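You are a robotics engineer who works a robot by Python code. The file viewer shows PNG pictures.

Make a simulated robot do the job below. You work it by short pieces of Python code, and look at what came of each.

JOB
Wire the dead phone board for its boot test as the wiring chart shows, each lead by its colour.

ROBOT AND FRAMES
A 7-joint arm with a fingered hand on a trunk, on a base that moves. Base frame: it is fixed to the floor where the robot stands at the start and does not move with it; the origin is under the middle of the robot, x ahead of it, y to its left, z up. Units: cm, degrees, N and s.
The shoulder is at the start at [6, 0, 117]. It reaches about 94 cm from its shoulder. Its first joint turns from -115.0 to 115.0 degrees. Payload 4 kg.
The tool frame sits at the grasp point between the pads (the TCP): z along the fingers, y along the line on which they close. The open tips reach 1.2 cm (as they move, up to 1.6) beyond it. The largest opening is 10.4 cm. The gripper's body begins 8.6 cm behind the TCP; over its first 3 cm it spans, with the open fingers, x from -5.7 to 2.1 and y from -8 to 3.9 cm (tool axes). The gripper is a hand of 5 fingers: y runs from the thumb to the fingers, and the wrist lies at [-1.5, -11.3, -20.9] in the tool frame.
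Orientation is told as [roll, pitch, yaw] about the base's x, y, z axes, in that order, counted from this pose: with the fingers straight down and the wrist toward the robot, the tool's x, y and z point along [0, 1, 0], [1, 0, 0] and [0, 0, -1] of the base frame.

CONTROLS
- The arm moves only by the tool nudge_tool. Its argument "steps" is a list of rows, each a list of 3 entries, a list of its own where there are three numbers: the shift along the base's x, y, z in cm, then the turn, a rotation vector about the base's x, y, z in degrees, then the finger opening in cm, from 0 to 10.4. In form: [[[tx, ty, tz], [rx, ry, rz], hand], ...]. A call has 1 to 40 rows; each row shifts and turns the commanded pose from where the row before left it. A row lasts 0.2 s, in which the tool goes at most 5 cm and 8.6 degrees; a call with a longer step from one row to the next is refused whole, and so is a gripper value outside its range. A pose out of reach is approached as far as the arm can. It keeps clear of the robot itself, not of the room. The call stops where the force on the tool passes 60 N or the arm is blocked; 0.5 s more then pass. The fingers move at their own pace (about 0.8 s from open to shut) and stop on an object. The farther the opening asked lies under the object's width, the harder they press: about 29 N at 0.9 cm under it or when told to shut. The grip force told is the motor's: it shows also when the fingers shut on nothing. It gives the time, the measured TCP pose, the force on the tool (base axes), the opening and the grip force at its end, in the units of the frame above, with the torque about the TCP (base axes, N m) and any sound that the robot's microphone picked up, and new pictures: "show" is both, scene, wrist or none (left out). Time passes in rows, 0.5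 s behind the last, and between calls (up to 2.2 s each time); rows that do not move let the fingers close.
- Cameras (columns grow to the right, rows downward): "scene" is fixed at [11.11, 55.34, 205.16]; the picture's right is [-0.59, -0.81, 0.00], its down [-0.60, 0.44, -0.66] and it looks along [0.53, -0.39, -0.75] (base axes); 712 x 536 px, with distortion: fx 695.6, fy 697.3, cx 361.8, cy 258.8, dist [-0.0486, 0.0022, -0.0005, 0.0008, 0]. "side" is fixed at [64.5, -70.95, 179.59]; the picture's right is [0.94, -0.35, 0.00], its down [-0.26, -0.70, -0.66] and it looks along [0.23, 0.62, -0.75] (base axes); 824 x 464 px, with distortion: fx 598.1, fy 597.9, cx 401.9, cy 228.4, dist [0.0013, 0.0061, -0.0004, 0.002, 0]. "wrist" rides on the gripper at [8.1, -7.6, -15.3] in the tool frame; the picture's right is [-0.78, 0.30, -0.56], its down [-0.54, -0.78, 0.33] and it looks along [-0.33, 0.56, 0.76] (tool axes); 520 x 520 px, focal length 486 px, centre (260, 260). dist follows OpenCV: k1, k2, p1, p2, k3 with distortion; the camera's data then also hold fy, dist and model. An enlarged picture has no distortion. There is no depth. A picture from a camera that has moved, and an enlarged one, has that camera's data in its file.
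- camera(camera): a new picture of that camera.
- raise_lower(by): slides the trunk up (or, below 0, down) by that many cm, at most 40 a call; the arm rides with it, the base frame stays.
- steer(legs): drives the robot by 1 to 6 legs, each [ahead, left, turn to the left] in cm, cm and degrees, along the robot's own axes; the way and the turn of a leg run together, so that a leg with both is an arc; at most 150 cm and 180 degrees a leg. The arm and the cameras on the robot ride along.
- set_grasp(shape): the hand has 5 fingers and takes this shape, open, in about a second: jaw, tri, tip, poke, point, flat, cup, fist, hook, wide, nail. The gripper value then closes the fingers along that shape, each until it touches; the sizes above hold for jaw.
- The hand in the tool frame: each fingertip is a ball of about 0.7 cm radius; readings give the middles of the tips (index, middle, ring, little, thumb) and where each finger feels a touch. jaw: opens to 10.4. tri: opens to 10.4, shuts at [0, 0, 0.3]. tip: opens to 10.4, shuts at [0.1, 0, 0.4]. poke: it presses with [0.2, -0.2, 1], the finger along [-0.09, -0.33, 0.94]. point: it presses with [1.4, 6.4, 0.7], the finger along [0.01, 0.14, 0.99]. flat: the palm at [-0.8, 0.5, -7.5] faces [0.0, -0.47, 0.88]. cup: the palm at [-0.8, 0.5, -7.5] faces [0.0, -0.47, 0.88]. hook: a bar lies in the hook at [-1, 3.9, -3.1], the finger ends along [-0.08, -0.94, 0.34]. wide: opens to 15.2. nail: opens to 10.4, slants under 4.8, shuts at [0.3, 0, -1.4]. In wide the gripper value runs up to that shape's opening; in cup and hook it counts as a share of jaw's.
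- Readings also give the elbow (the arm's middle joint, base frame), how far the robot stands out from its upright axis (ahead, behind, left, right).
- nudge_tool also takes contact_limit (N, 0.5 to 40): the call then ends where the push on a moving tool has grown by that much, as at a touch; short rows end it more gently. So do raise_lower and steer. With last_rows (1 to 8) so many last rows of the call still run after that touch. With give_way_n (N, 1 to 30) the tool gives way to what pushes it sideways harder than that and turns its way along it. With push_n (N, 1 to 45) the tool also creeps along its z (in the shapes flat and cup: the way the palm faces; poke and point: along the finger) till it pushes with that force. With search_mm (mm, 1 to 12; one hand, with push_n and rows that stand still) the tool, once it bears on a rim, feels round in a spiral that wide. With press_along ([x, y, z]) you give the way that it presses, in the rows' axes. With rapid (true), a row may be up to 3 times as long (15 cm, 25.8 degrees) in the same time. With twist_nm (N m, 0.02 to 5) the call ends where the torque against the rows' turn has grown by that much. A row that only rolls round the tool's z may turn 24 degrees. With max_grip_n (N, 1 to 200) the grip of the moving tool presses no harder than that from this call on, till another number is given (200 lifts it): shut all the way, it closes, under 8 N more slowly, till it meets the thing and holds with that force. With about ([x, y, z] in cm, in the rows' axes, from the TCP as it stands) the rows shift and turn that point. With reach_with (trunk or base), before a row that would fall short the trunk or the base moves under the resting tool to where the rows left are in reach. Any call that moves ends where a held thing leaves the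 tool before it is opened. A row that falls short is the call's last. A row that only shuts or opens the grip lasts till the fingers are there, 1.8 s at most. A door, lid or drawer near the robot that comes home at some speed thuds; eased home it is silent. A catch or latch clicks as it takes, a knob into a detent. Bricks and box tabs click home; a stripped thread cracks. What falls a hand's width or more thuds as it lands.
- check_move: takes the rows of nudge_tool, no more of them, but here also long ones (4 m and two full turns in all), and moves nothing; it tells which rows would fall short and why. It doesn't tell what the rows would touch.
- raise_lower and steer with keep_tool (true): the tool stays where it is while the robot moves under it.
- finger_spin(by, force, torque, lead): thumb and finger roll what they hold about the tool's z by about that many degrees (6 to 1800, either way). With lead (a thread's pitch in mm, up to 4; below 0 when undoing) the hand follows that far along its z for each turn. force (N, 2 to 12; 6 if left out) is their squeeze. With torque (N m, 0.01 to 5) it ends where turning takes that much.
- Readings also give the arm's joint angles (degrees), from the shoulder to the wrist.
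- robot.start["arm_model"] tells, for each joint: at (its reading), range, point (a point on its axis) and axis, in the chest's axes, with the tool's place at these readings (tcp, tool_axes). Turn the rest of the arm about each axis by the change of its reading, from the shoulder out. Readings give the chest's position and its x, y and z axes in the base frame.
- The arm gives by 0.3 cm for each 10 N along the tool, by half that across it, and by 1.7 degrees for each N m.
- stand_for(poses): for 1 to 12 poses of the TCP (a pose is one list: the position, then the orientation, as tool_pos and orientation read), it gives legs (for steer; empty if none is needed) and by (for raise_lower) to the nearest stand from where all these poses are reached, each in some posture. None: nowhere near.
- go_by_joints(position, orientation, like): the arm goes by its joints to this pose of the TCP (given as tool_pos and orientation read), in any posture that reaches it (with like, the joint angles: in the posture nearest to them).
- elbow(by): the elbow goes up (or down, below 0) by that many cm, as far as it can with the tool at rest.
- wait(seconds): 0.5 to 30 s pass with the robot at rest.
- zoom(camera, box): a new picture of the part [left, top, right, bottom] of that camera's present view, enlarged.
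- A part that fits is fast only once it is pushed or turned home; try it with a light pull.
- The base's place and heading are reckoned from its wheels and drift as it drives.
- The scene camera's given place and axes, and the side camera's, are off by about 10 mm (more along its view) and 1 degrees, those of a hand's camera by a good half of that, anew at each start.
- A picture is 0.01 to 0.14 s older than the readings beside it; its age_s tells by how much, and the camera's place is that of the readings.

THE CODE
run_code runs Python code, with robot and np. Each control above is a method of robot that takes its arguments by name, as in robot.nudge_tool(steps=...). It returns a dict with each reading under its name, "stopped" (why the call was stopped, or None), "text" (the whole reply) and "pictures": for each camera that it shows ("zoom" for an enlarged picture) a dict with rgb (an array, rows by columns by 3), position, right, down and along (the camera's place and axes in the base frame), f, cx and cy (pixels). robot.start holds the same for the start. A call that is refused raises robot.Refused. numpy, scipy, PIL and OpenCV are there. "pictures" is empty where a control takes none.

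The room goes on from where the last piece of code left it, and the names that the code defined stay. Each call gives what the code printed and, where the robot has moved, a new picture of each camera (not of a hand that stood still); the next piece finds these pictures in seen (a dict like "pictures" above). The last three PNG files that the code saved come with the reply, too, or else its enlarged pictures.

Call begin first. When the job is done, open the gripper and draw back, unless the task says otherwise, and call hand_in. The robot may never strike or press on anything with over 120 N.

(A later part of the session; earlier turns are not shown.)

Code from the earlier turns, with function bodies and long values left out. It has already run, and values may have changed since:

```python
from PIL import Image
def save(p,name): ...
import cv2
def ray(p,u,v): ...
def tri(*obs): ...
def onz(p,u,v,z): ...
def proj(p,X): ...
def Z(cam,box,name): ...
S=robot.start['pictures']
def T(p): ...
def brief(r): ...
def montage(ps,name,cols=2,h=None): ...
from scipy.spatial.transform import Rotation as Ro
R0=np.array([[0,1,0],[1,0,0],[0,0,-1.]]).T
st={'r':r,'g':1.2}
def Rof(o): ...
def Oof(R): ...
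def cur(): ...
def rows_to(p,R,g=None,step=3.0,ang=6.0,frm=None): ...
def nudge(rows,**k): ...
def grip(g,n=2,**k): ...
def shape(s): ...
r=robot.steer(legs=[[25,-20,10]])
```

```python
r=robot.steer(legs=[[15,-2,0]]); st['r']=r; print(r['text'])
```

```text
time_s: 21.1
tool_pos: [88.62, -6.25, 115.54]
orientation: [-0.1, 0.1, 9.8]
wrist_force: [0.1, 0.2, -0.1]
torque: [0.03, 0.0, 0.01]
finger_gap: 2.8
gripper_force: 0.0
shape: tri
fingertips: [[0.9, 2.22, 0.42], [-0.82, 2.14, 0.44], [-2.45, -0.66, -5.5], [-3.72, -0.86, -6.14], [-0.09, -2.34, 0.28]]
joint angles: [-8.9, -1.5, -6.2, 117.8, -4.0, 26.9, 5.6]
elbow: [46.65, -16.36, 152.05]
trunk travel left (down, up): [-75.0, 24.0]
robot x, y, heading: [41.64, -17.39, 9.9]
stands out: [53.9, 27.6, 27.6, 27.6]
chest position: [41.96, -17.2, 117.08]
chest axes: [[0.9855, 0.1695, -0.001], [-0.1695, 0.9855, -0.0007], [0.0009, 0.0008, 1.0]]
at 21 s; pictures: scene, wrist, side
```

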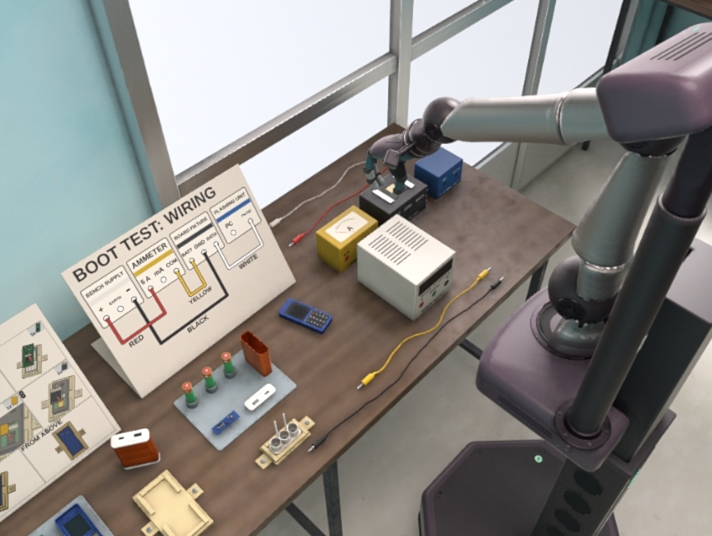

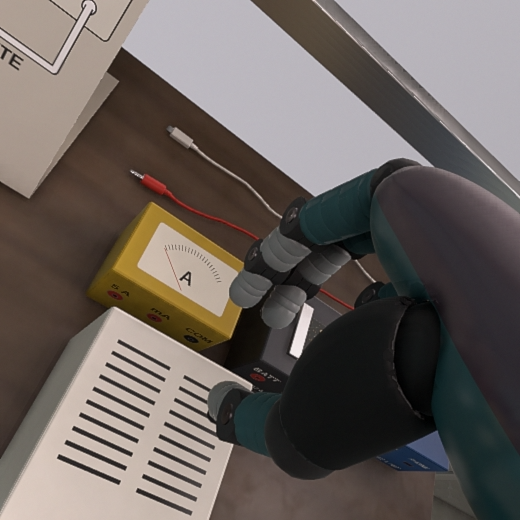

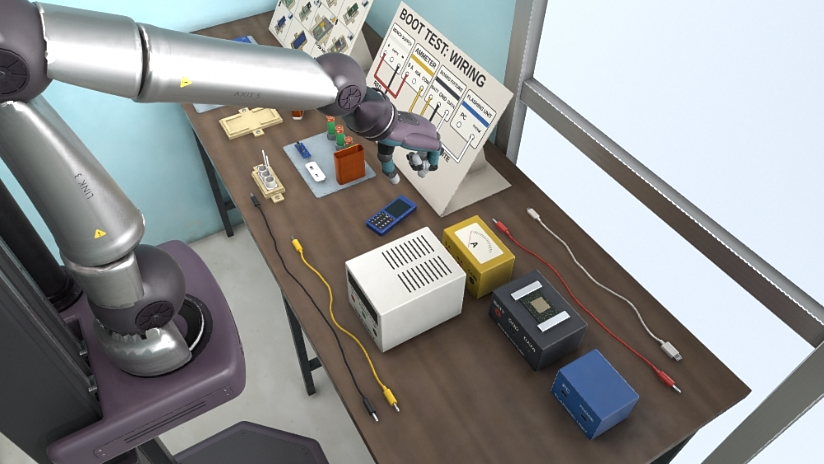

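```python
TH=10.0
def Rz(a): return Ro.from_euler('z',a,degrees=True).as_matrix()
def B(u,v,z): return Rz(TH)@np.array([u,v,z],float)
def T(p): return (Rz(-TH)@np.array(p,float)).round(2)
def ORI(yaw,tilt=0,lean=0): return Rz(TH+yaw)@R0@Ro.from_euler('y',tilt,degrees=True).as_matrix()@Ro.from_euler('x',lean,degrees=True).as_matrix()
def where():
    p,R=cur(); Rt=Rz(-TH)@R; M=R0.T@Rt
    x=Rt[:,0]; y=Rt[:,1]
    yaw=np.degrees(np.arctan2(y[1],y[0])); tilt=np.degrees(np.arcsin(x[2])); 
    r=st['r']
    print('uvz',T(p),'yaw %.1f tilt %.1f yz %.3f'%(yaw,tilt,y[2]),'F',T(r['wrist_force']).round(1),'gap',r['finger_gap'],'gf',r['gripper_force'],'stop',r.get('stopped'),'J',r['joint angles'])
def go(u,v,z,yaw,tilt=0,lean=0,g=None,step=3.0,ang=6.0,check=True,**k):
    rows=rows_to(B(u,v,z),ORI(yaw,tilt,lean),g,step,ang)
    if check:
        c=robot.check_move(steps=rows[:40])
        if 'short' in c['text'] and 'no row' not in c['text'].lower(): print('CHECK:',c['text'])
    while rows:
        r=nudge(rows[:40],**k); rows=rows[40:]
        if r['stopped']: print('STOP',r['stopped']); break
    return r
c=robot.check_move(steps=rows_to(B(80,-25,112),ORI(-30,10))); print(c)
views=[]
def snap(cam='wrist'):
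    p=robot.camera(camera=cam)['pictures'][cam]; p['tp'],p['tR']=cur(); return p
views.append(snap())
print({k:v for k,v in views[0].items() if k!='rgb'})
```

```text
{'stopped': None, 'text': 'every row is in reach\nfingertips at the last pose, as now bent (base frame): [[85.4, -10.6, 111.7], [84.8, -12.2, 111.4], [81.1, -13.8, 117.0], [80.6, -14.9, 117.3], [80.8, -9.9, 111.7]]', 'every row is in reach': '', 'fingertips at the last pose, as now bent (base frame)': [[85.4, -10.6, 111.7], [84.8, -12.2, 111.4], [81.1, -13.8, 117.0], [80.6, -14.9, 117.3], [80.8, -9.9, 111.7]], 'pictures': {}}
{'position': array([ 79.62,   0.54, 130.78]), 'right': array([ 0.4246, -0.7135,  0.5574]), 'down': array([-0.6756, -0.6596, -0.3294]), 'along': array([ 0.6026, -0.2368, -0.7621]), 'f': 485.8, 'cx': 260.0, 'cy': 260.0, 'age_s': 0.015, 'tp': array([ 88.62,  -6.25, 115.54]), 'tR': array([[-0.17021224,  0.9854064 , -0.00142279],
       [ 0.98540588,  0.17020924, -0.00201693],
       [-0.00174533, -0.00174533, -0.99999695]])}
at 21 s; pictures: scene, wrist, side
```

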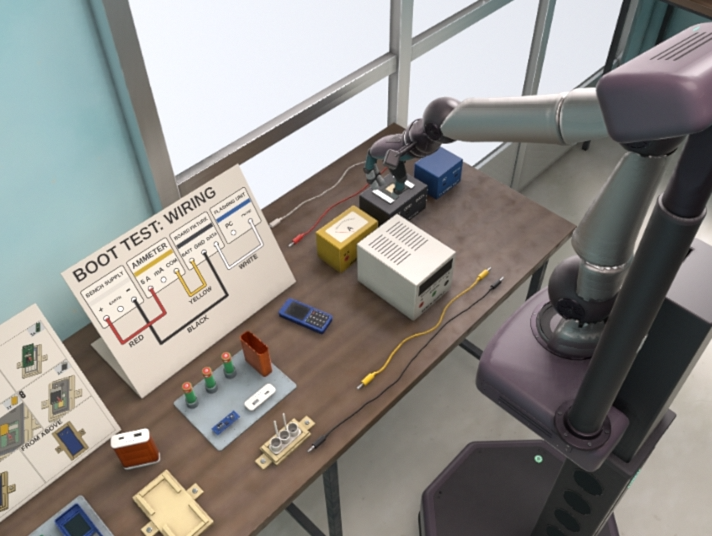

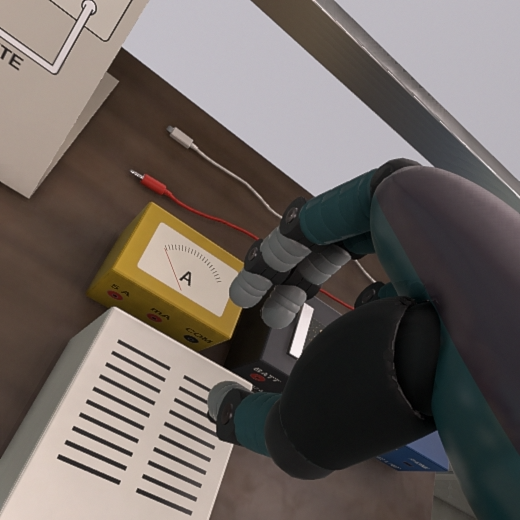

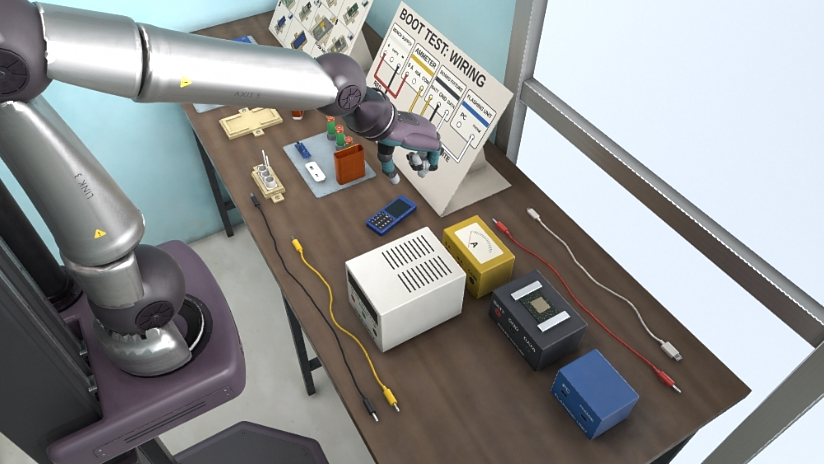

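```python
def go(u,v,z,yaw,tilt=0,lean=0,g=None,step=3.0,ang=6.0,check=True,**k):
    rows=rows_to(B(u,v,z),ORI(yaw,tilt,lean),g,step,ang)
    if check:
        c=robot.check_move(steps=rows[:40])
        if 'every row is in reach' not in c['text']: print('CHECK:',c['text']); return None
    while rows:
        r=nudge(rows[:40],**k); rows=rows[40:]
        if r['stopped']: print('STOP',r['stopped']); break
    return r
p=views[0]
CAMP=p['tR'].T@(p['position']-p['tp']); CAMR=p['tR'].T@np.array([p['right'],p['down'],p['along']]).T
print(CAMP,CAMR)
def aim(target,d,yaw,tilt=0,lean=0,px=(140,230)):
    R=ORI(yaw,tilt,lean); dr=CAMR@np.array([(px[0]-260)/486,(px[1]-260)/486,1]); dr/=np.linalg.norm(dr)
    return T(B(*target)-R@(CAMP+dr*d))
plan=[((95,-27,92),34,0,0,0),((95,-27,92),34,-30,0,0),((95,-27,92),34,-60,10,0),((95,-27,92),34,-90,10,0),((95,-27,92),36,-90,35,0),((95,-30,92),36,-55,25,15),((95,-30,92),36,-20,15,-10)]
for t,d,y,ti,le in plan:
    q=aim(t,d,y,ti,le); q[2]=max(q[2],104); print(q)
    if go(*q,y,ti,le) is None: continue
    where(); views.append(snap())
montage(views,'z1.png',cols=4)
```

```text
[  8.19621733  -7.73953564 -15.24084346] [[-0.77633206 -0.53440342 -0.3345839 ]
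 [ 0.29598642 -0.77743567  0.55483046]
 [-0.55656334  0.3316906   0.76171792]]
[ 85.28 -31.57 105.71]
uvz [ 85.15 -31.51 105.64] yaw -0.2 tilt 0.0 yz -0.002 F [-0.4  0.2 -0.1] gap 2.8 gf 0.0 stop None J [13.8, 10.0, -2.7, 125.1, 48.7, 13.6, -60.9]
[ 84.3  -26.1  105.71]
uvz [ 84.36 -26.08 105.62] yaw -29.9 tilt 0.2 yz 0.002 F [ 0.7 -0.5  0.4] gap 2.8 gf 0.1 stop None J [-66.1, 19.7, -68.4, 127.4, -5.4, 13.0, 38.9]
[ 84.18 -22.03 104.71]
uvz [ 84.1  -22.1  104.91] yaw -59.9 tilt 9.8 yz 0.000 F [ 0.4  0.2 -0.2] gap 2.8 gf 0.0 stop None J [-81.8, 37.8, -78.4, 125.2, 10.8, 24.6, 67.6]
[ 88.11 -17.28 104.71]
uvz [ 87.96 -17.2  104.6 ] yaw -90.1 tilt 10.0 yz 0.007 F [-0.5 -0.7 -0.3] gap 2.8 gf 0.1 stop None J [-76.5, 57.1, -76.4, 103.3, 19.7, 56.7, 93.6]
[ 82.59 -16.26 104.  ]
uvz [ 82.81 -16.37 104.04] yaw -89.7 tilt 34.9 yz -0.002 F [ 0.4 -0.9 -0.1] gap 2.8 gf 0.0 stop None J [-100.1, 64.1, -83.5, 126.0, 27.8, 33.7, 109.8]
[ 81.98 -31.32 106.17]
uvz [ 81.84 -31.28 106.14] yaw -48.5 tilt 25.0 yz -0.232 F [-0.2 -0.1 -0.2] gap 2.8 gf 0.1 stop None J [-11.1, 5.2, -31.3, 132.1, 38.4, 13.9, 5.3]
[ 79.92 -32.66 104.  ]
uvz [ 79.89 -32.66 104.03] yaw -22.8 tilt 15.4 yz 0.160 F [-0.6 -0.1 -0.4] gap 2.8 gf 0.0 stop None J [0.0, 7.0, -26.0, 142.9, 133.3, 23.5, -126.2]
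at 34 s; pictures: scene, wrist, side
```

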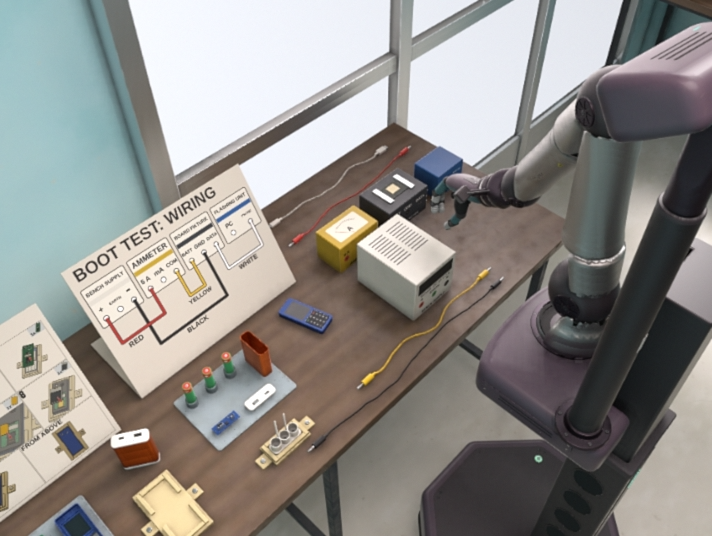

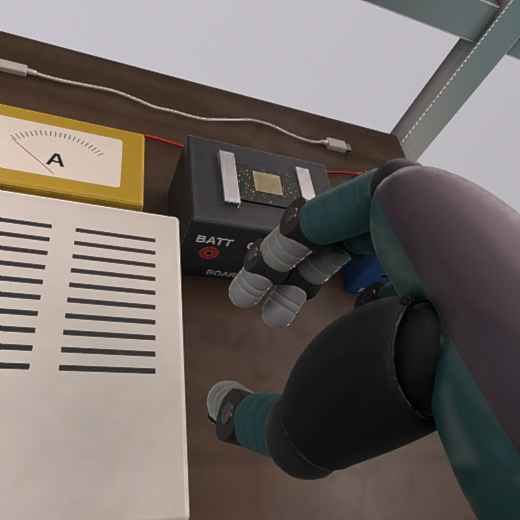

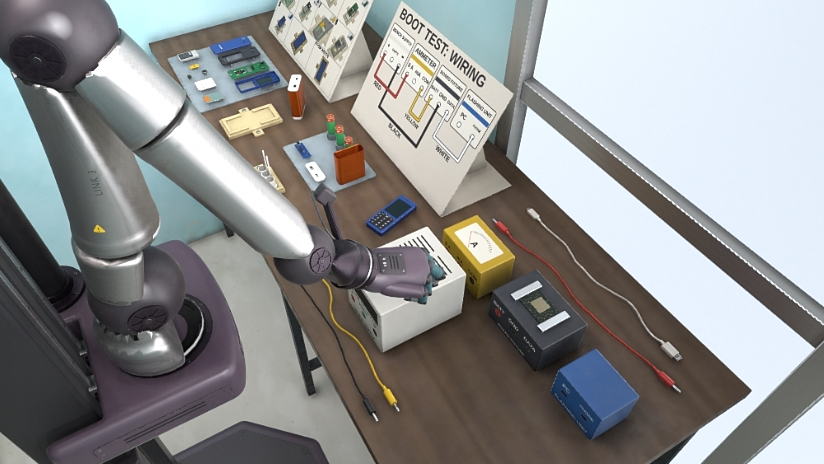

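View /workdir/runs/start0/z1.png

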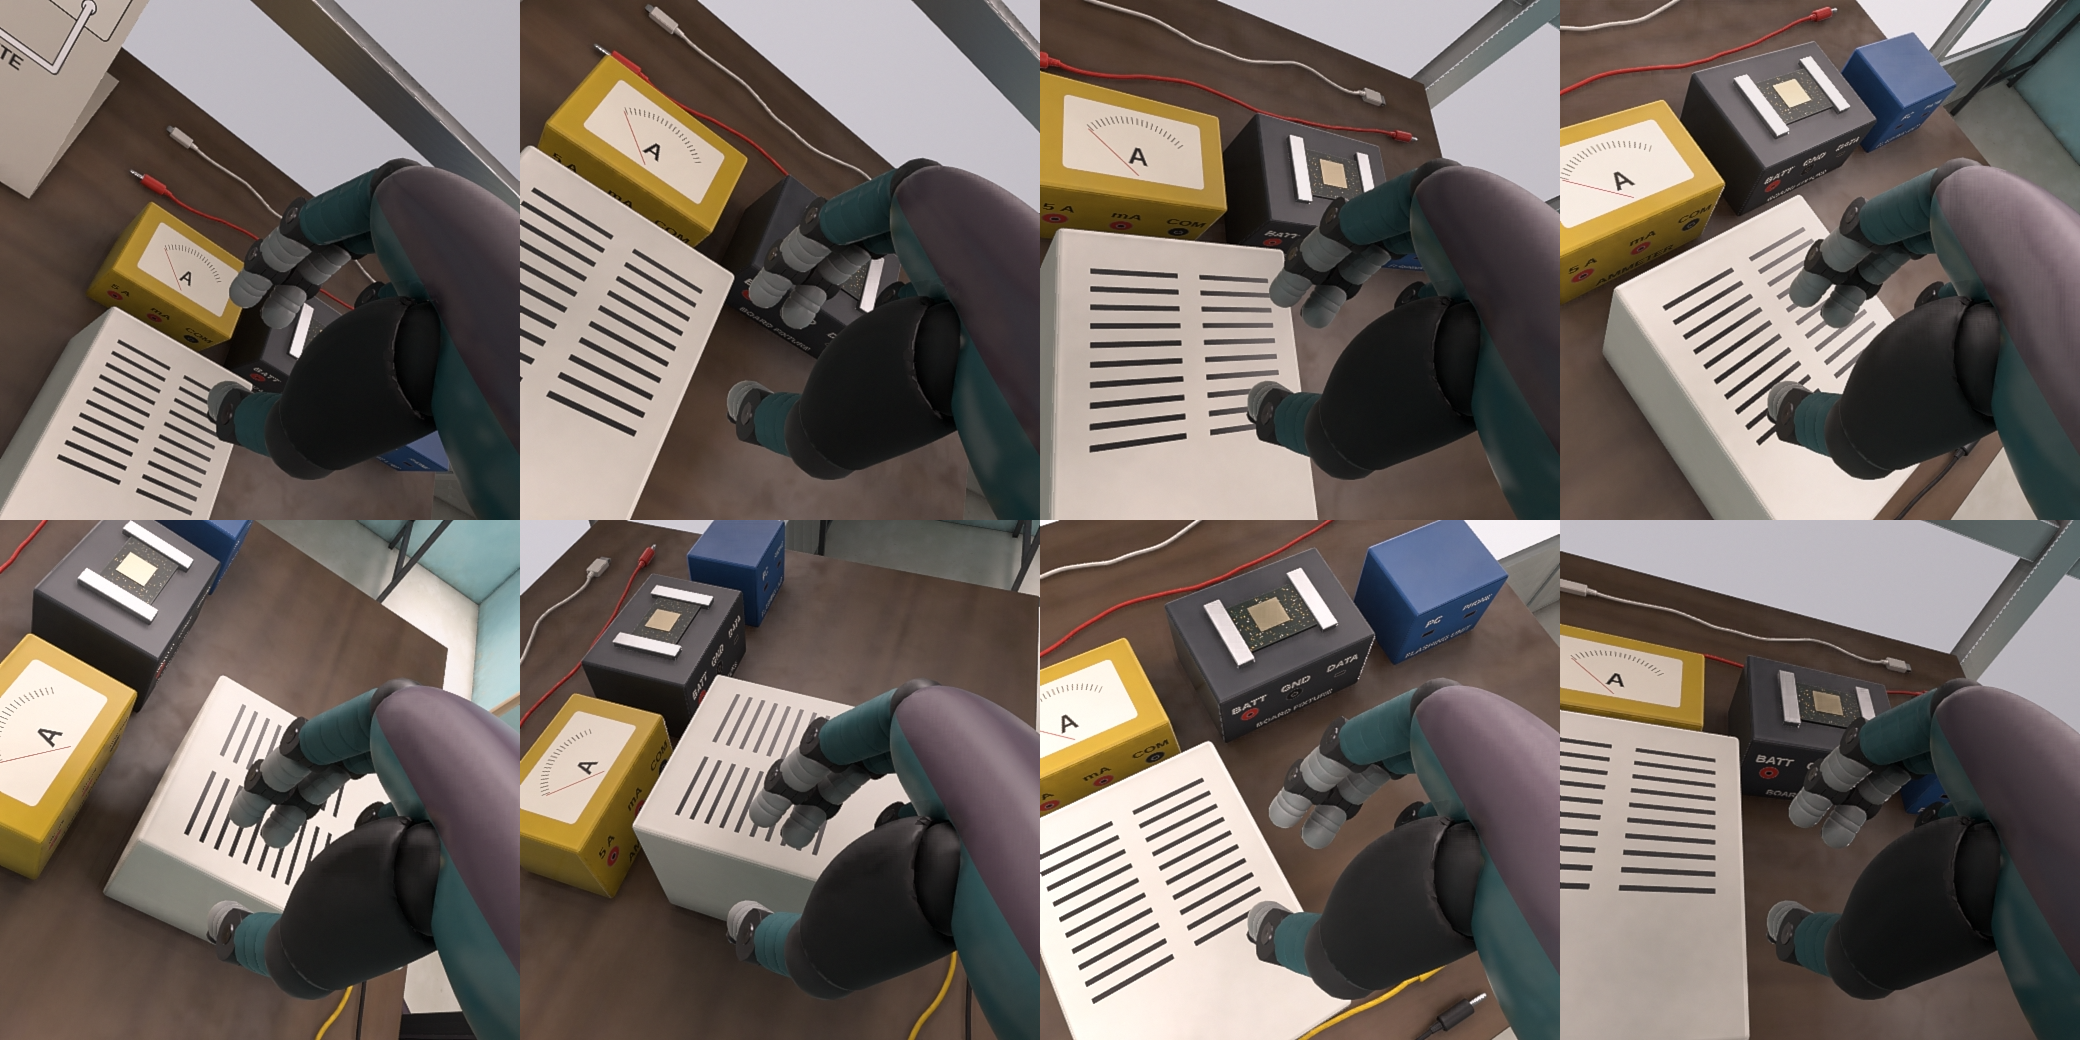

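```python
def projN(p,X):
    X=np.atleast_2d(np.array(X,float))-p['position'];z=X@p['along'];x=X@p['right']/z;y=X@p['down']/z
    if p.get('dist') is not None:
        k1,k2,p1,p2,k3=p['dist'];r2=x*x+y*y;c=1+k1*r2+k2*r2*r2+k3*r2**3
        x,y=x*c+2*p1*x*y+p2*(r2+2*x*x),y*c+p1*(r2+2*y*y)+2*p2*x*y
    return np.stack([p['f']*x+p['cx'],p.get('fy',p['f'])*y+p['cy']],1)
OFF=0.0
def rect(p,O,e1,e2,w,h,s):
    # O top-left in table frame, e1 along columns, e2 along rows; s px per cm
    a,b=np.meshgrid(np.arange(int(w*s))/s,np.arange(int(h*s))/s)
    X=np.array(O,float)+a.reshape(-1,1)*np.array(e1,float)+b.reshape(-1,1)*np.array(e2,float)
    uv=projN(p,X@Rz(TH).T)-OFF
    return cv2.remap(np.asarray(p['rgb']).astype(np.uint8),uv[:,0].reshape(a.shape).astype(np.float32),uv[:,1].reshape(a.shape).astype(np.float32),cv2.INTER_CUBIC)
ims=[rect(p,(94,-17,96.3),(0,-1,0),(-1,0,0),18,18,20) for p in views]
montage(ims,'a1.png',cols=4)
```

```text
at 34 s; pictures: a1.png
```

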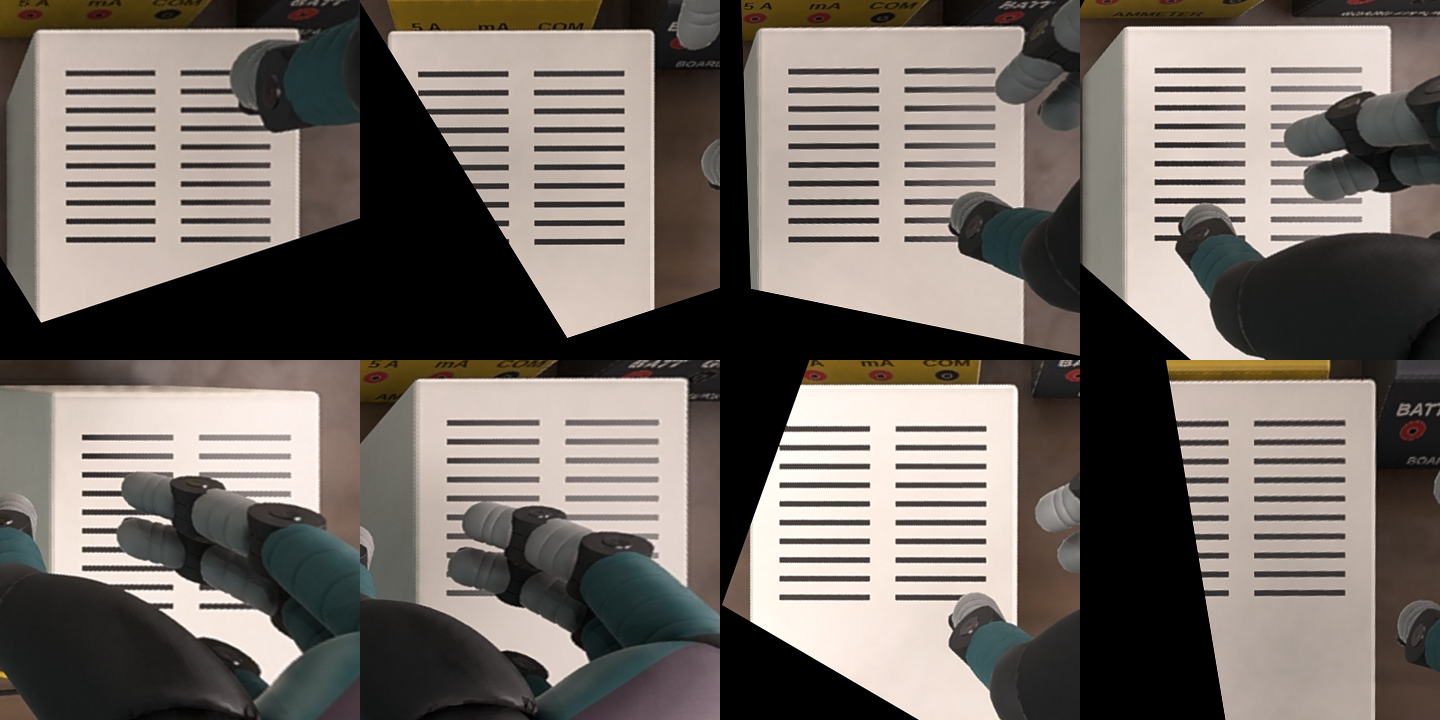

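```python
plan=[(79,-47,102,-25,15,0),(82,-60,100,-25,10,0),(84,-52,99,-55,25,0),(86,-42,102,-85,35,0),(76,-36,106,-40,0,0),(68,-30,104,-40,0,0),(68,-22,103,-70,20,0),(70,-30,105,-10,0,15)]
for u,v,z,y,ti,le in plan:
    if go(u,v,z,y,ti,le) is None: continue
    where(); views.append(snap())
montage(views[8:],'a2.png',cols=3)
```

```text
uvz [ 79.15 -46.85 102.07] yaw -25.1 tilt 14.8 yz 0.000 F [ 0.6 -0.5 -0.3] gap 2.8 gf 0.1 stop None J [19.3, 21.9, -32.0, 124.6, 87.3, 35.4, -91.8]
uvz [ 81.96 -60.27  99.83] yaw -24.8 tilt 10.1 yz -0.002 F [-1.2 -0.7  0.1] gap 2.8 gf 0.0 stop None J [29.0, 39.1, -33.7, 102.4, 83.1, 43.5, -88.5]
uvz [ 84.14 -51.92  99.1 ] yaw -55.4 tilt 24.7 yz 0.005 F [0.  0.7 0. ] gap 2.8 gf 0.0 stop None J [18.6, 32.2, -29.0, 120.8, 121.9, 27.4, -89.7]
uvz [ 85.92 -41.89 101.98] yaw -85.1 tilt 35.1 yz 0.002 F [ 0.  -0.3 -0.6] gap 2.8 gf 0.0 stop None J [-40.0, 40.2, -63.5, 132.1, 165.1, 14.1, -70.8]
uvz [ 75.92 -36.02 106.  ] yaw -39.7 tilt 0.2 yz -0.007 F [-0.5  0.8  1.1] gap 2.8 gf 0.1 stop None J [-63.0, -10.6, -73.2, 138.3, 109.6, -27.0, -93.1]
CHECK: would fall short: row 4 (row 4: joint 2, 4 at its end (1 is at the shoulder); short by 0.6 cm and 0.0 degrees; the last pose is in reach with the trunk moved by -5.0 cm; with reach_with the robot looks for a place from which the rows are in reach)
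fingertips at the last pose, as now bent (base frame): [[74.5, -18.1, 103.6], [73.6, -19.6, 103.6], [70.3, -19.6, 109.5], [69.6, -20.6, 110.1], [70.2, -16.6, 103.7]]
uvz [ 68.29 -21.92 103.13] yaw -70.6 tilt 19.8 yz 0.002 F [-0.4  0.7 -0.4] gap 2.8 gf 0.0 stop None J [-68.2, -4.9, -27.1, 152.4, 117.4, -51.0, -12.4]
CHECK: would fall short: row 1, 2, 3, 5 (row 1: joint 4 at its end (1 is at the shoulder); short by 0.8 cm and 6.0 degrees; another posture of the arm reaches the last pose; with reach_with the robot looks for a place from which the rows are in reach)
fingertips at the last pose, as now bent (base frame): [[75.9, -16.6, 103.9], [75.9, -18.4, 103.9], [74.7, -20.1, 110.4], [74.8, -21.3, 111.0], [71.6, -17.6, 105.2]]
at 47 s; pictures: scene, wrist, side, a2.png
```

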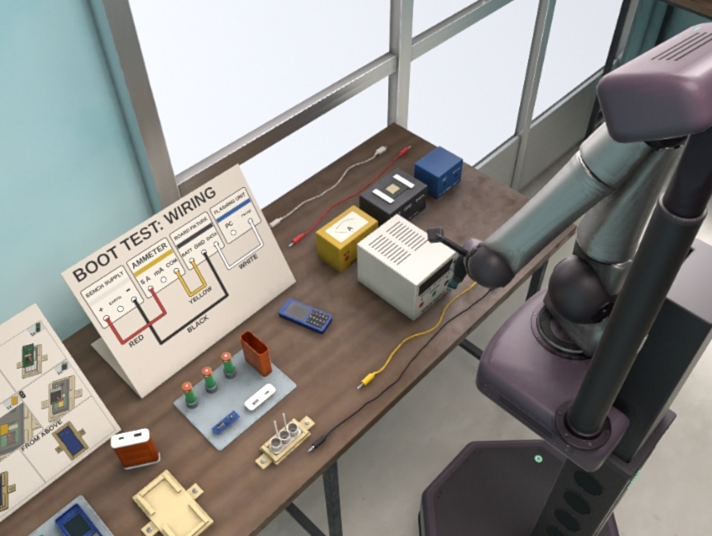

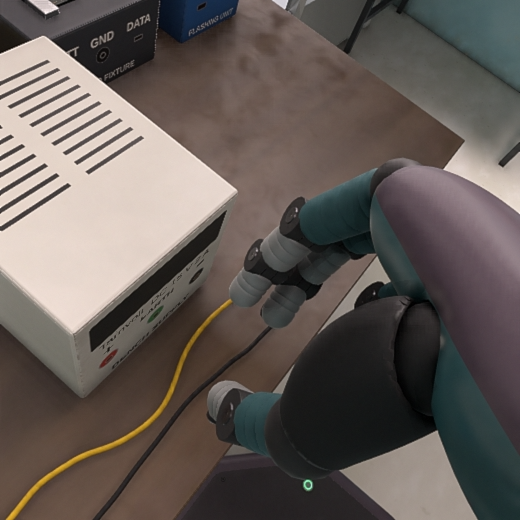

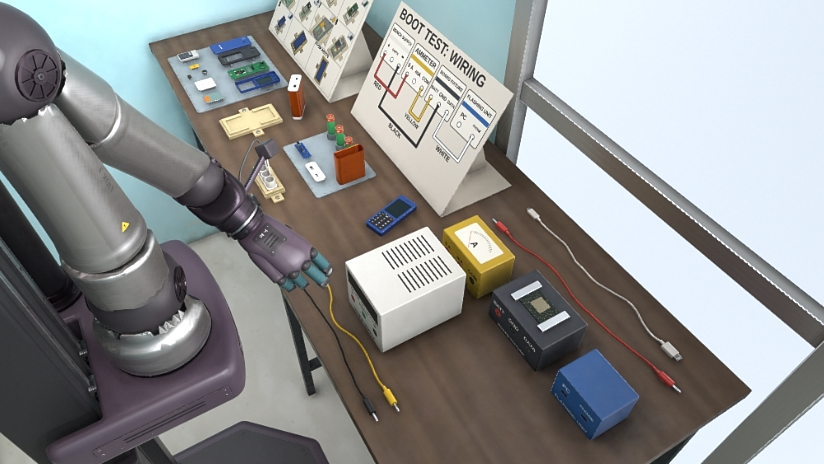

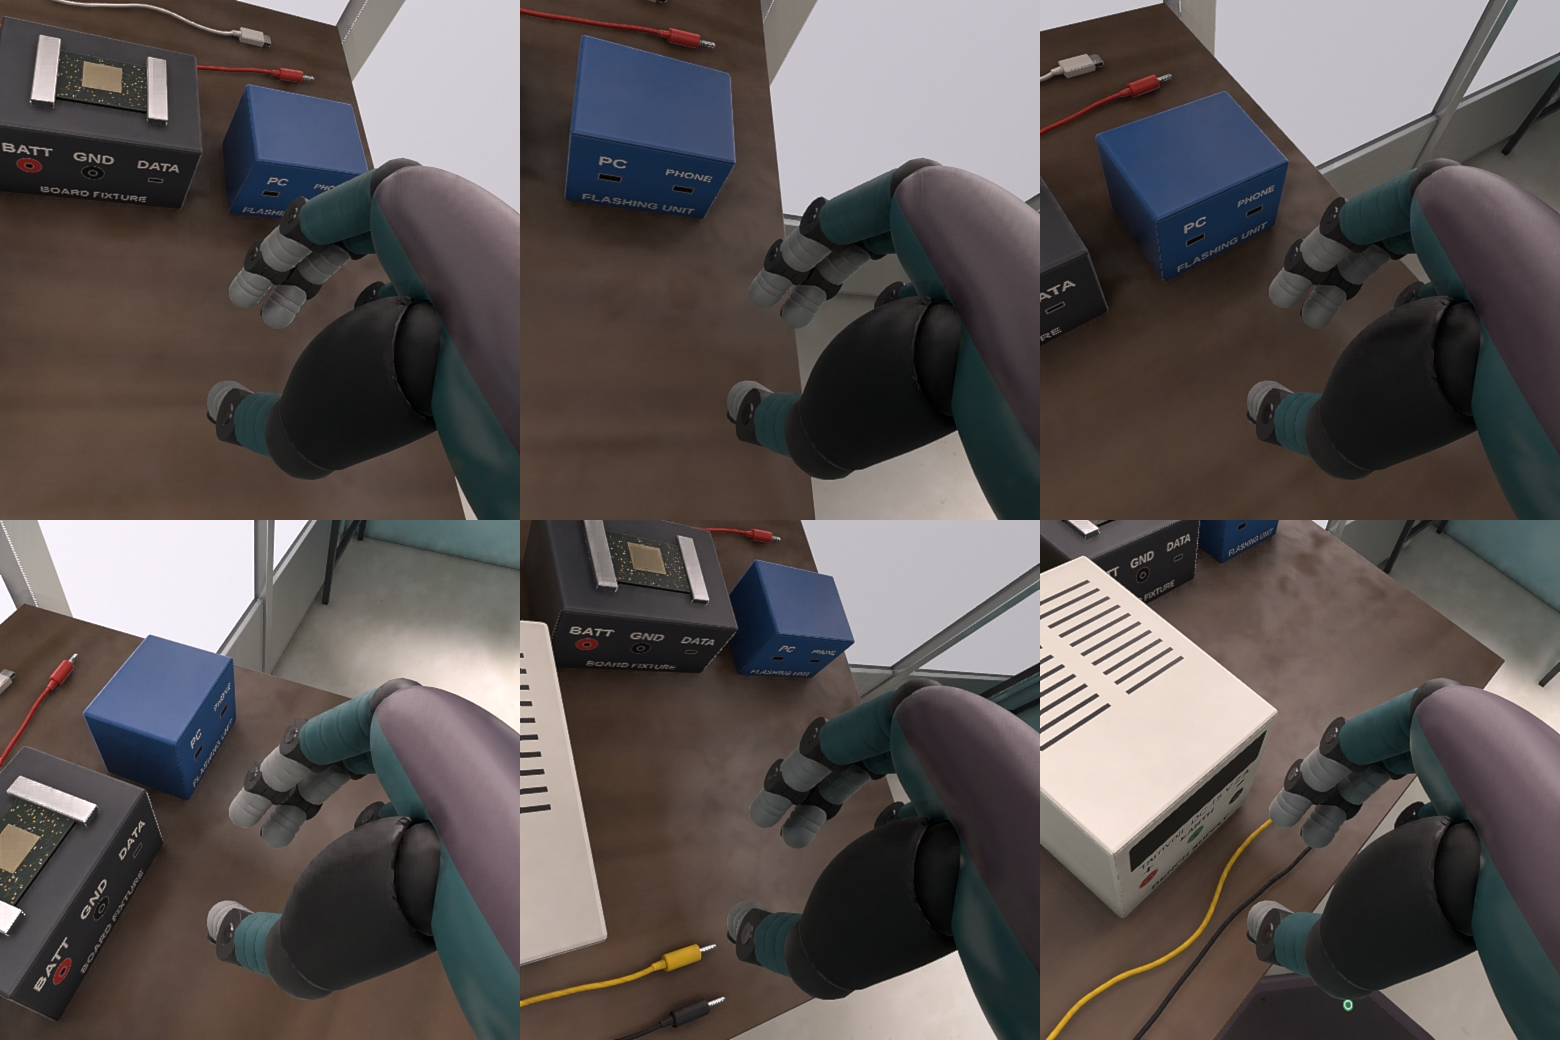

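```python
from scipy.optimize import least_squares
from scipy import ndimage as ndi
def onplane(p,px,axis,val):
    o,d=ray(p,*px); o=Rz(-TH)@o; d=Rz(-TH)@d; return o+d*(val-o[axis])/d[axis]
def symc(p,px,axis,val,rad=(0.85,0.85),search=0.3,s=30):
    c=onplane(p,px,axis,val)
    e1,e2=((0,-1,0),(0,0,-1)) if axis==0 else ((0,-1,0),(-1,0,0))
    e1=np.array(e1,float);e2=np.array(e2,float)
    hw=rad[0]+search+0.1;hh=rad[1]+search+0.1
    O=c-hw*e1-hh*e2; I=rect(p,O,e1,e2,2*hw,2*hh,s).astype(np.float32); I=cv2.GaussianBlur(I,(0,0),1.0)
    yy,xx=np.mgrid[-int(rad[1]*s):int(rad[1]*s)+1,-int(rad[0]*s):int(rad[0]*s)+1]
    m=((xx/(rad[0]*s))**2+(yy/(rad[1]*s))**2)<=1
    def cost(q):
        A=cv2.remap(I,(xx+q[0]).astype(np.float32),(yy+q[1]).astype(np.float32),cv2.INTER_LINEAR)
        A=A-A[m].mean(0); return ((A-A[::-1,::-1])[m]**2).mean()/((A[m]**2).mean()+1e-6)
    best=min(((cost((hw*s+a,hh*s+b)),hw*s+a,hh*s+b) for a in np.arange(-search*s,search*s+.1,1.5) for b in np.arange(-search*s,search*s+.1,1.5)))
    best=min(((cost((best[1]+a,best[2]+b)),best[1]+a,best[2]+b) for a in np.arange(-1.2,1.3,.3) for b in np.arange(-1.2,1.3,.3)))
    X=O+best[1]/s*e1+best[2]/s*e2
    return projN(p,B(*X))[0],best[0]
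picks={0:{'5A':(116,296),'mA':(155,318),'COM':(191,339),'BATT':(259,377)},
2:{'5A':(15,218),'mA':(80,226),'COM':(138,232),'BATT':(232,242)},
3:{'mA':(80,248),'COM':(130,224),'BATT':(212,186),'GND':(246,171)},5:{'5A':(93,335)},
6:{'mA':(62,261),'COM':(115,237),'BATT':(209,194),'GND':(255,173),'DATA':(300,154),'PC':(388,114),'PHONE':(430,94)},
7:{'BATT':(208,253)},8:{'BATT':(29,166),'GND':(93,173),'DATA':(155,180),'PC':(270,194)},9:{'PC':(89,178),'PHONE':(163,189)},
10:{'PC':(155,240),'PHONE':(215,210)},11:{'BATT':(62,451),'GND':(101,387),'DATA':(137,331),'PC':(199,231),'PHONE':(224,192)},
12:{'BATT':(67,124),'GND':(121,128),'DATA':(171,132),'PC':(258,139),'PHONE':(296,141)},13:{'GND':(103,55),'DATA':(138,38)}}
obs=[]
for i,d in picks.items():
    for n,px in d.items():
        q,c=symc(views[i],px,0,96.6,search=0.25); 
        if c<0.8: obs.append((i,n,q))
        else: print('rej',i,n,c,q,px)
# slots
for i,p in enumerate(views):
    I=rect(p,(94,-17,96.3),(0,-1,0),(-1,0,0),18,18,20); g=I.astype(float).mean(2)
    bg=ndi.grey_closing(g,size=(13,1)); m=((bg-g)>0.18*bg)&(bg>120)
    L,n=ndi.label(m); cs=[]
    for k,sl in enumerate(ndi.find_objects(L)):
        w=sl[1].stop-sl[1].start;h=sl[0].stop-sl[0].start
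        if 88<=w<=95 and h<=9:
            mm=(L==k+1); ys,xs=np.nonzero(mm); wt=(bg-g)[mm]
            cs.append(((sl[1].start+sl[1].stop-1)/2,(ys*wt).sum()/wt.sum()))
    for x,y in cs:
        col=int(x>170); row=int(round((y-71)/18.6))
        obs.append((i,'s%d_%d'%(col,row),projN(p,B(94-y/20,-17-x/20,96.3))[0]))
    print(i,len(cs),end='; ')
names=sorted({o[1] for o in obs}); names=[n for n in names if sum(o[1]==n for o in obs)>=2]; obs=[o for o in obs if o[1] in names]
X0=np.array([tri(*[(views[i],*q) for i,nn,q in obs if nn==n])[0] for n in names])
nv=len(views)
def camof(p,he,dp=np.zeros(6)):
    Rn=np.array([p['right'],p['down'],p['along']]).T
    Rt=Rn@CAMR0.T; tp=p['position']-Rt@CAMP0
    Rt2=Ro.from_rotvec(np.radians(dp[3:])).as_matrix()@Rt
    Rc=Rt2@CAMR0@Ro.from_rotvec(np.radians(he[3:6])).as_matrix()
    q=dict(p); q['position']=tp+dp[:3]+Rt2@(CAMP0+he[:3]); q['right'],q['down'],q['along']=Rc.T; return q
CAMP0=np.mean([p['tR'].T@(p['position']-p['tp']) for p in views],0)
CAMR0=Ro.from_matrix([p['tR'].T@np.array([p['right'],p['down'],p['along']]).T for p in views]).mean().as_matrix()
print('\nmount',CAMP0,np.std([p['tR'].T@(p['position']-p['tp']) for p in views],0))
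def res(x):
    he=x[:6];dp=x[6:6+6*nv].reshape(nv,6);X=x[6+6*nv:].reshape(-1,3)
    cams=[camof(p,he,d) for p,d in zip(views,dp)]
    r=[(projN(cams[i],X[names.index(n)])[0]-q)/(0.5 if n[0]=='s' else 0.4) for i,n,q in obs]
    return np.concatenate([np.ravel(r),(dp[:,:3]/0.05).ravel(),(dp[:,3:]/0.08).ravel(),he[:3]/0.6,he[3:]/0.7])
sol=least_squares(res,np.concatenate([np.zeros(6+6*nv),X0.ravel()]),loss='soft_l1')
HE=sol.x[:6]; print('HE',HE.round(3),'rms',np.sqrt((sol.fun[:2*len(obs)]**2).mean()))
cov=np.linalg.inv(sol.jac.T@sol.jac); print('sd',np.sqrt(np.diag(cov)[:6]).round(3))
print(sol.x[6:6+6*nv].reshape(nv,6).round(2))
PT={n:Rz(-TH)@X for n,X in zip(names,sol.x[6+6*nv:].reshape(-1,3))}
for n in names: print(n,PT[n].round(2))
```

```text
rej 2 BATT 0.83808744 [231.97406006 241.86990673] (232, 242)
0 16; 1 12; 2 16; 3 11; 4 4; 5 10; 6 18; 7 10; 8 0; 9 0; 10 0; 11 0; 12 0; 13 9; 
mount [  8.14074568  -7.66880573 -15.19401258] [0.06453996 0.06327362 0.08971356]
HE [-0.261 -0.006 -0.597 -0.674 -0.047  0.257] rms 1.2053167461586336
sd [0.075 0.084 0.149 0.109 0.122 0.123]
[[-0.    0.02 -0.02  0.02  0.01 -0.01]
 [ 0.   -0.1  -0.   -0.01  0.   -0.01]
 [-0.06 -0.01 -0.03 -0.02  0.06 -0.01]
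 [-0.08  0.02  0.03 -0.05 -0.05 -0.  ]
 [-0.02 -0.01  0.   -0.    0.01 -0.  ]
 [-0.08  0.04 -0.05  0.04  0.01 -0.01]
 [ 0.04 -0.02 -0.09  0.07 -0.02  0.09]
 [ 0.01 -0.04  0.03 -0.01 -0.06  0.01]
 [ 0.08  0.03  0.03  0.01 -0.05  0.02]
 [-0.01  0.02 -0.01  0.01  0.01  0.02]
 [ 0.   -0.08  0.01 -0.02 -0.01 -0.02]
 [ 0.07 -0.05  0.02 -0.02 -0.03 -0.01]
 [-0.02  0.05 -0.02  0.02  0.03  0.02]
 [ 0.73  0.36  0.06  0.04  0.22 -0.45]]
5A [ 96.33 -20.15  88.6 ]
BATT [ 96.1  -36.82  88.91]
COM [ 96.19 -28.54  88.83]
DATA [ 95.97 -45.47  89.05]
GND [ 96.06 -41.02  88.95]
PC [ 95.89 -54.82  89.06]
PHONE [ 95.86 -59.6   89.07]
mA [ 96.2  -24.33  88.83]
s0_0 [ 89.75 -22.67  97.5 ]
s0_1 [ 88.84 -22.66  97.49]
s0_2 [ 87.93 -22.65  97.52]
s0_3 [ 87.03 -22.64  97.54]
s0_4 [ 86.12 -22.63  97.54]
s0_5 [ 85.22 -22.62  97.54]
s0_6 [ 84.32 -22.62  97.54]
s0_7 [ 83.41 -22.62  97.54]
s0_8 [ 82.5  -22.61  97.57]
s0_9 [ 81.6  -22.6   97.54]
s1_0 [ 89.71 -28.29  97.51]
s1_1 [ 88.8  -28.28  97.49]
s1_2 [ 87.9  -28.28  97.49]
s1_3 [ 87.   -28.28  97.49]
s1_4 [ 86.09 -28.27  97.49]
s1_5 [ 85.19 -28.27  97.49]
s1_6 [ 84.28 -28.26  97.49]
s1_7 [ 83.39 -28.26  97.45]
s1_8 [ 82.48 -28.25  97.48]
s1_9 [ 81.56 -28.24  97.5 ]
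at 47 s; pictures: none, as the robot has not moved
```

```python
obs=[o for o in obs if not(o[0]==13 and o[1][0]=='s')]
sol=least_squares(res,sol.x,loss='soft_l1')
HE=sol.x[:6]; print('HE',HE.round(3),'rms',np.sqrt((sol.fun[:2*len(obs)]**2).mean()))
print(sol.x[6:6+6*nv].reshape(nv,6).std(0).round(3))
PT={n:Rz(-TH)@X for n,X in zip(names,sol.x[6+6*nv:].reshape(-1,3))}
for n in names:
    if n[0]!='s' or n[-1] in '09': print(n,PT[n].round(2))
cams=[camof(p,HE,d) for p,d in zip(views,sol.x[6:6+6*nv].reshape(nv,6))]
ims=[rect(cams[i],(96.1,-16,94),(0,-1,0),(0,0,-1),48,10,30) for i in (3,6,8,9,12)]
montage(ims,'a1.png',cols=1)
ims=[rect(cams[i],(106,-16,93.3),(0,-1,0),(-1,0,0),48,12,30) for i in (2,3,6,8)]
montage(ims,'a2.png',cols=1)
```

```text
HE [-0.354  0.124 -0.452 -0.705 -0.157  0.236] rms 0.16429978405277854
[0.036 0.039 0.026 0.017 0.025 0.017]
5A [ 96.3  -20.17  88.69]
BATT [ 96.16 -36.85  88.75]
COM [ 96.21 -28.55  88.78]
DATA [ 96.08 -45.54  88.76]
GND [ 96.13 -41.06  88.74]
PC [ 95.98 -54.88  88.82]
PHONE [ 95.96 -59.67  88.81]
mA [ 96.21 -24.35  88.8 ]
s0_0 [ 89.77 -22.71  97.48]
s0_9 [ 81.67 -22.65  97.53]
s1_0 [ 89.74 -28.3   97.47]
s1_9 [ 81.64 -28.25  97.49]
at 47 s; pictures: a1.png, a2.png
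```

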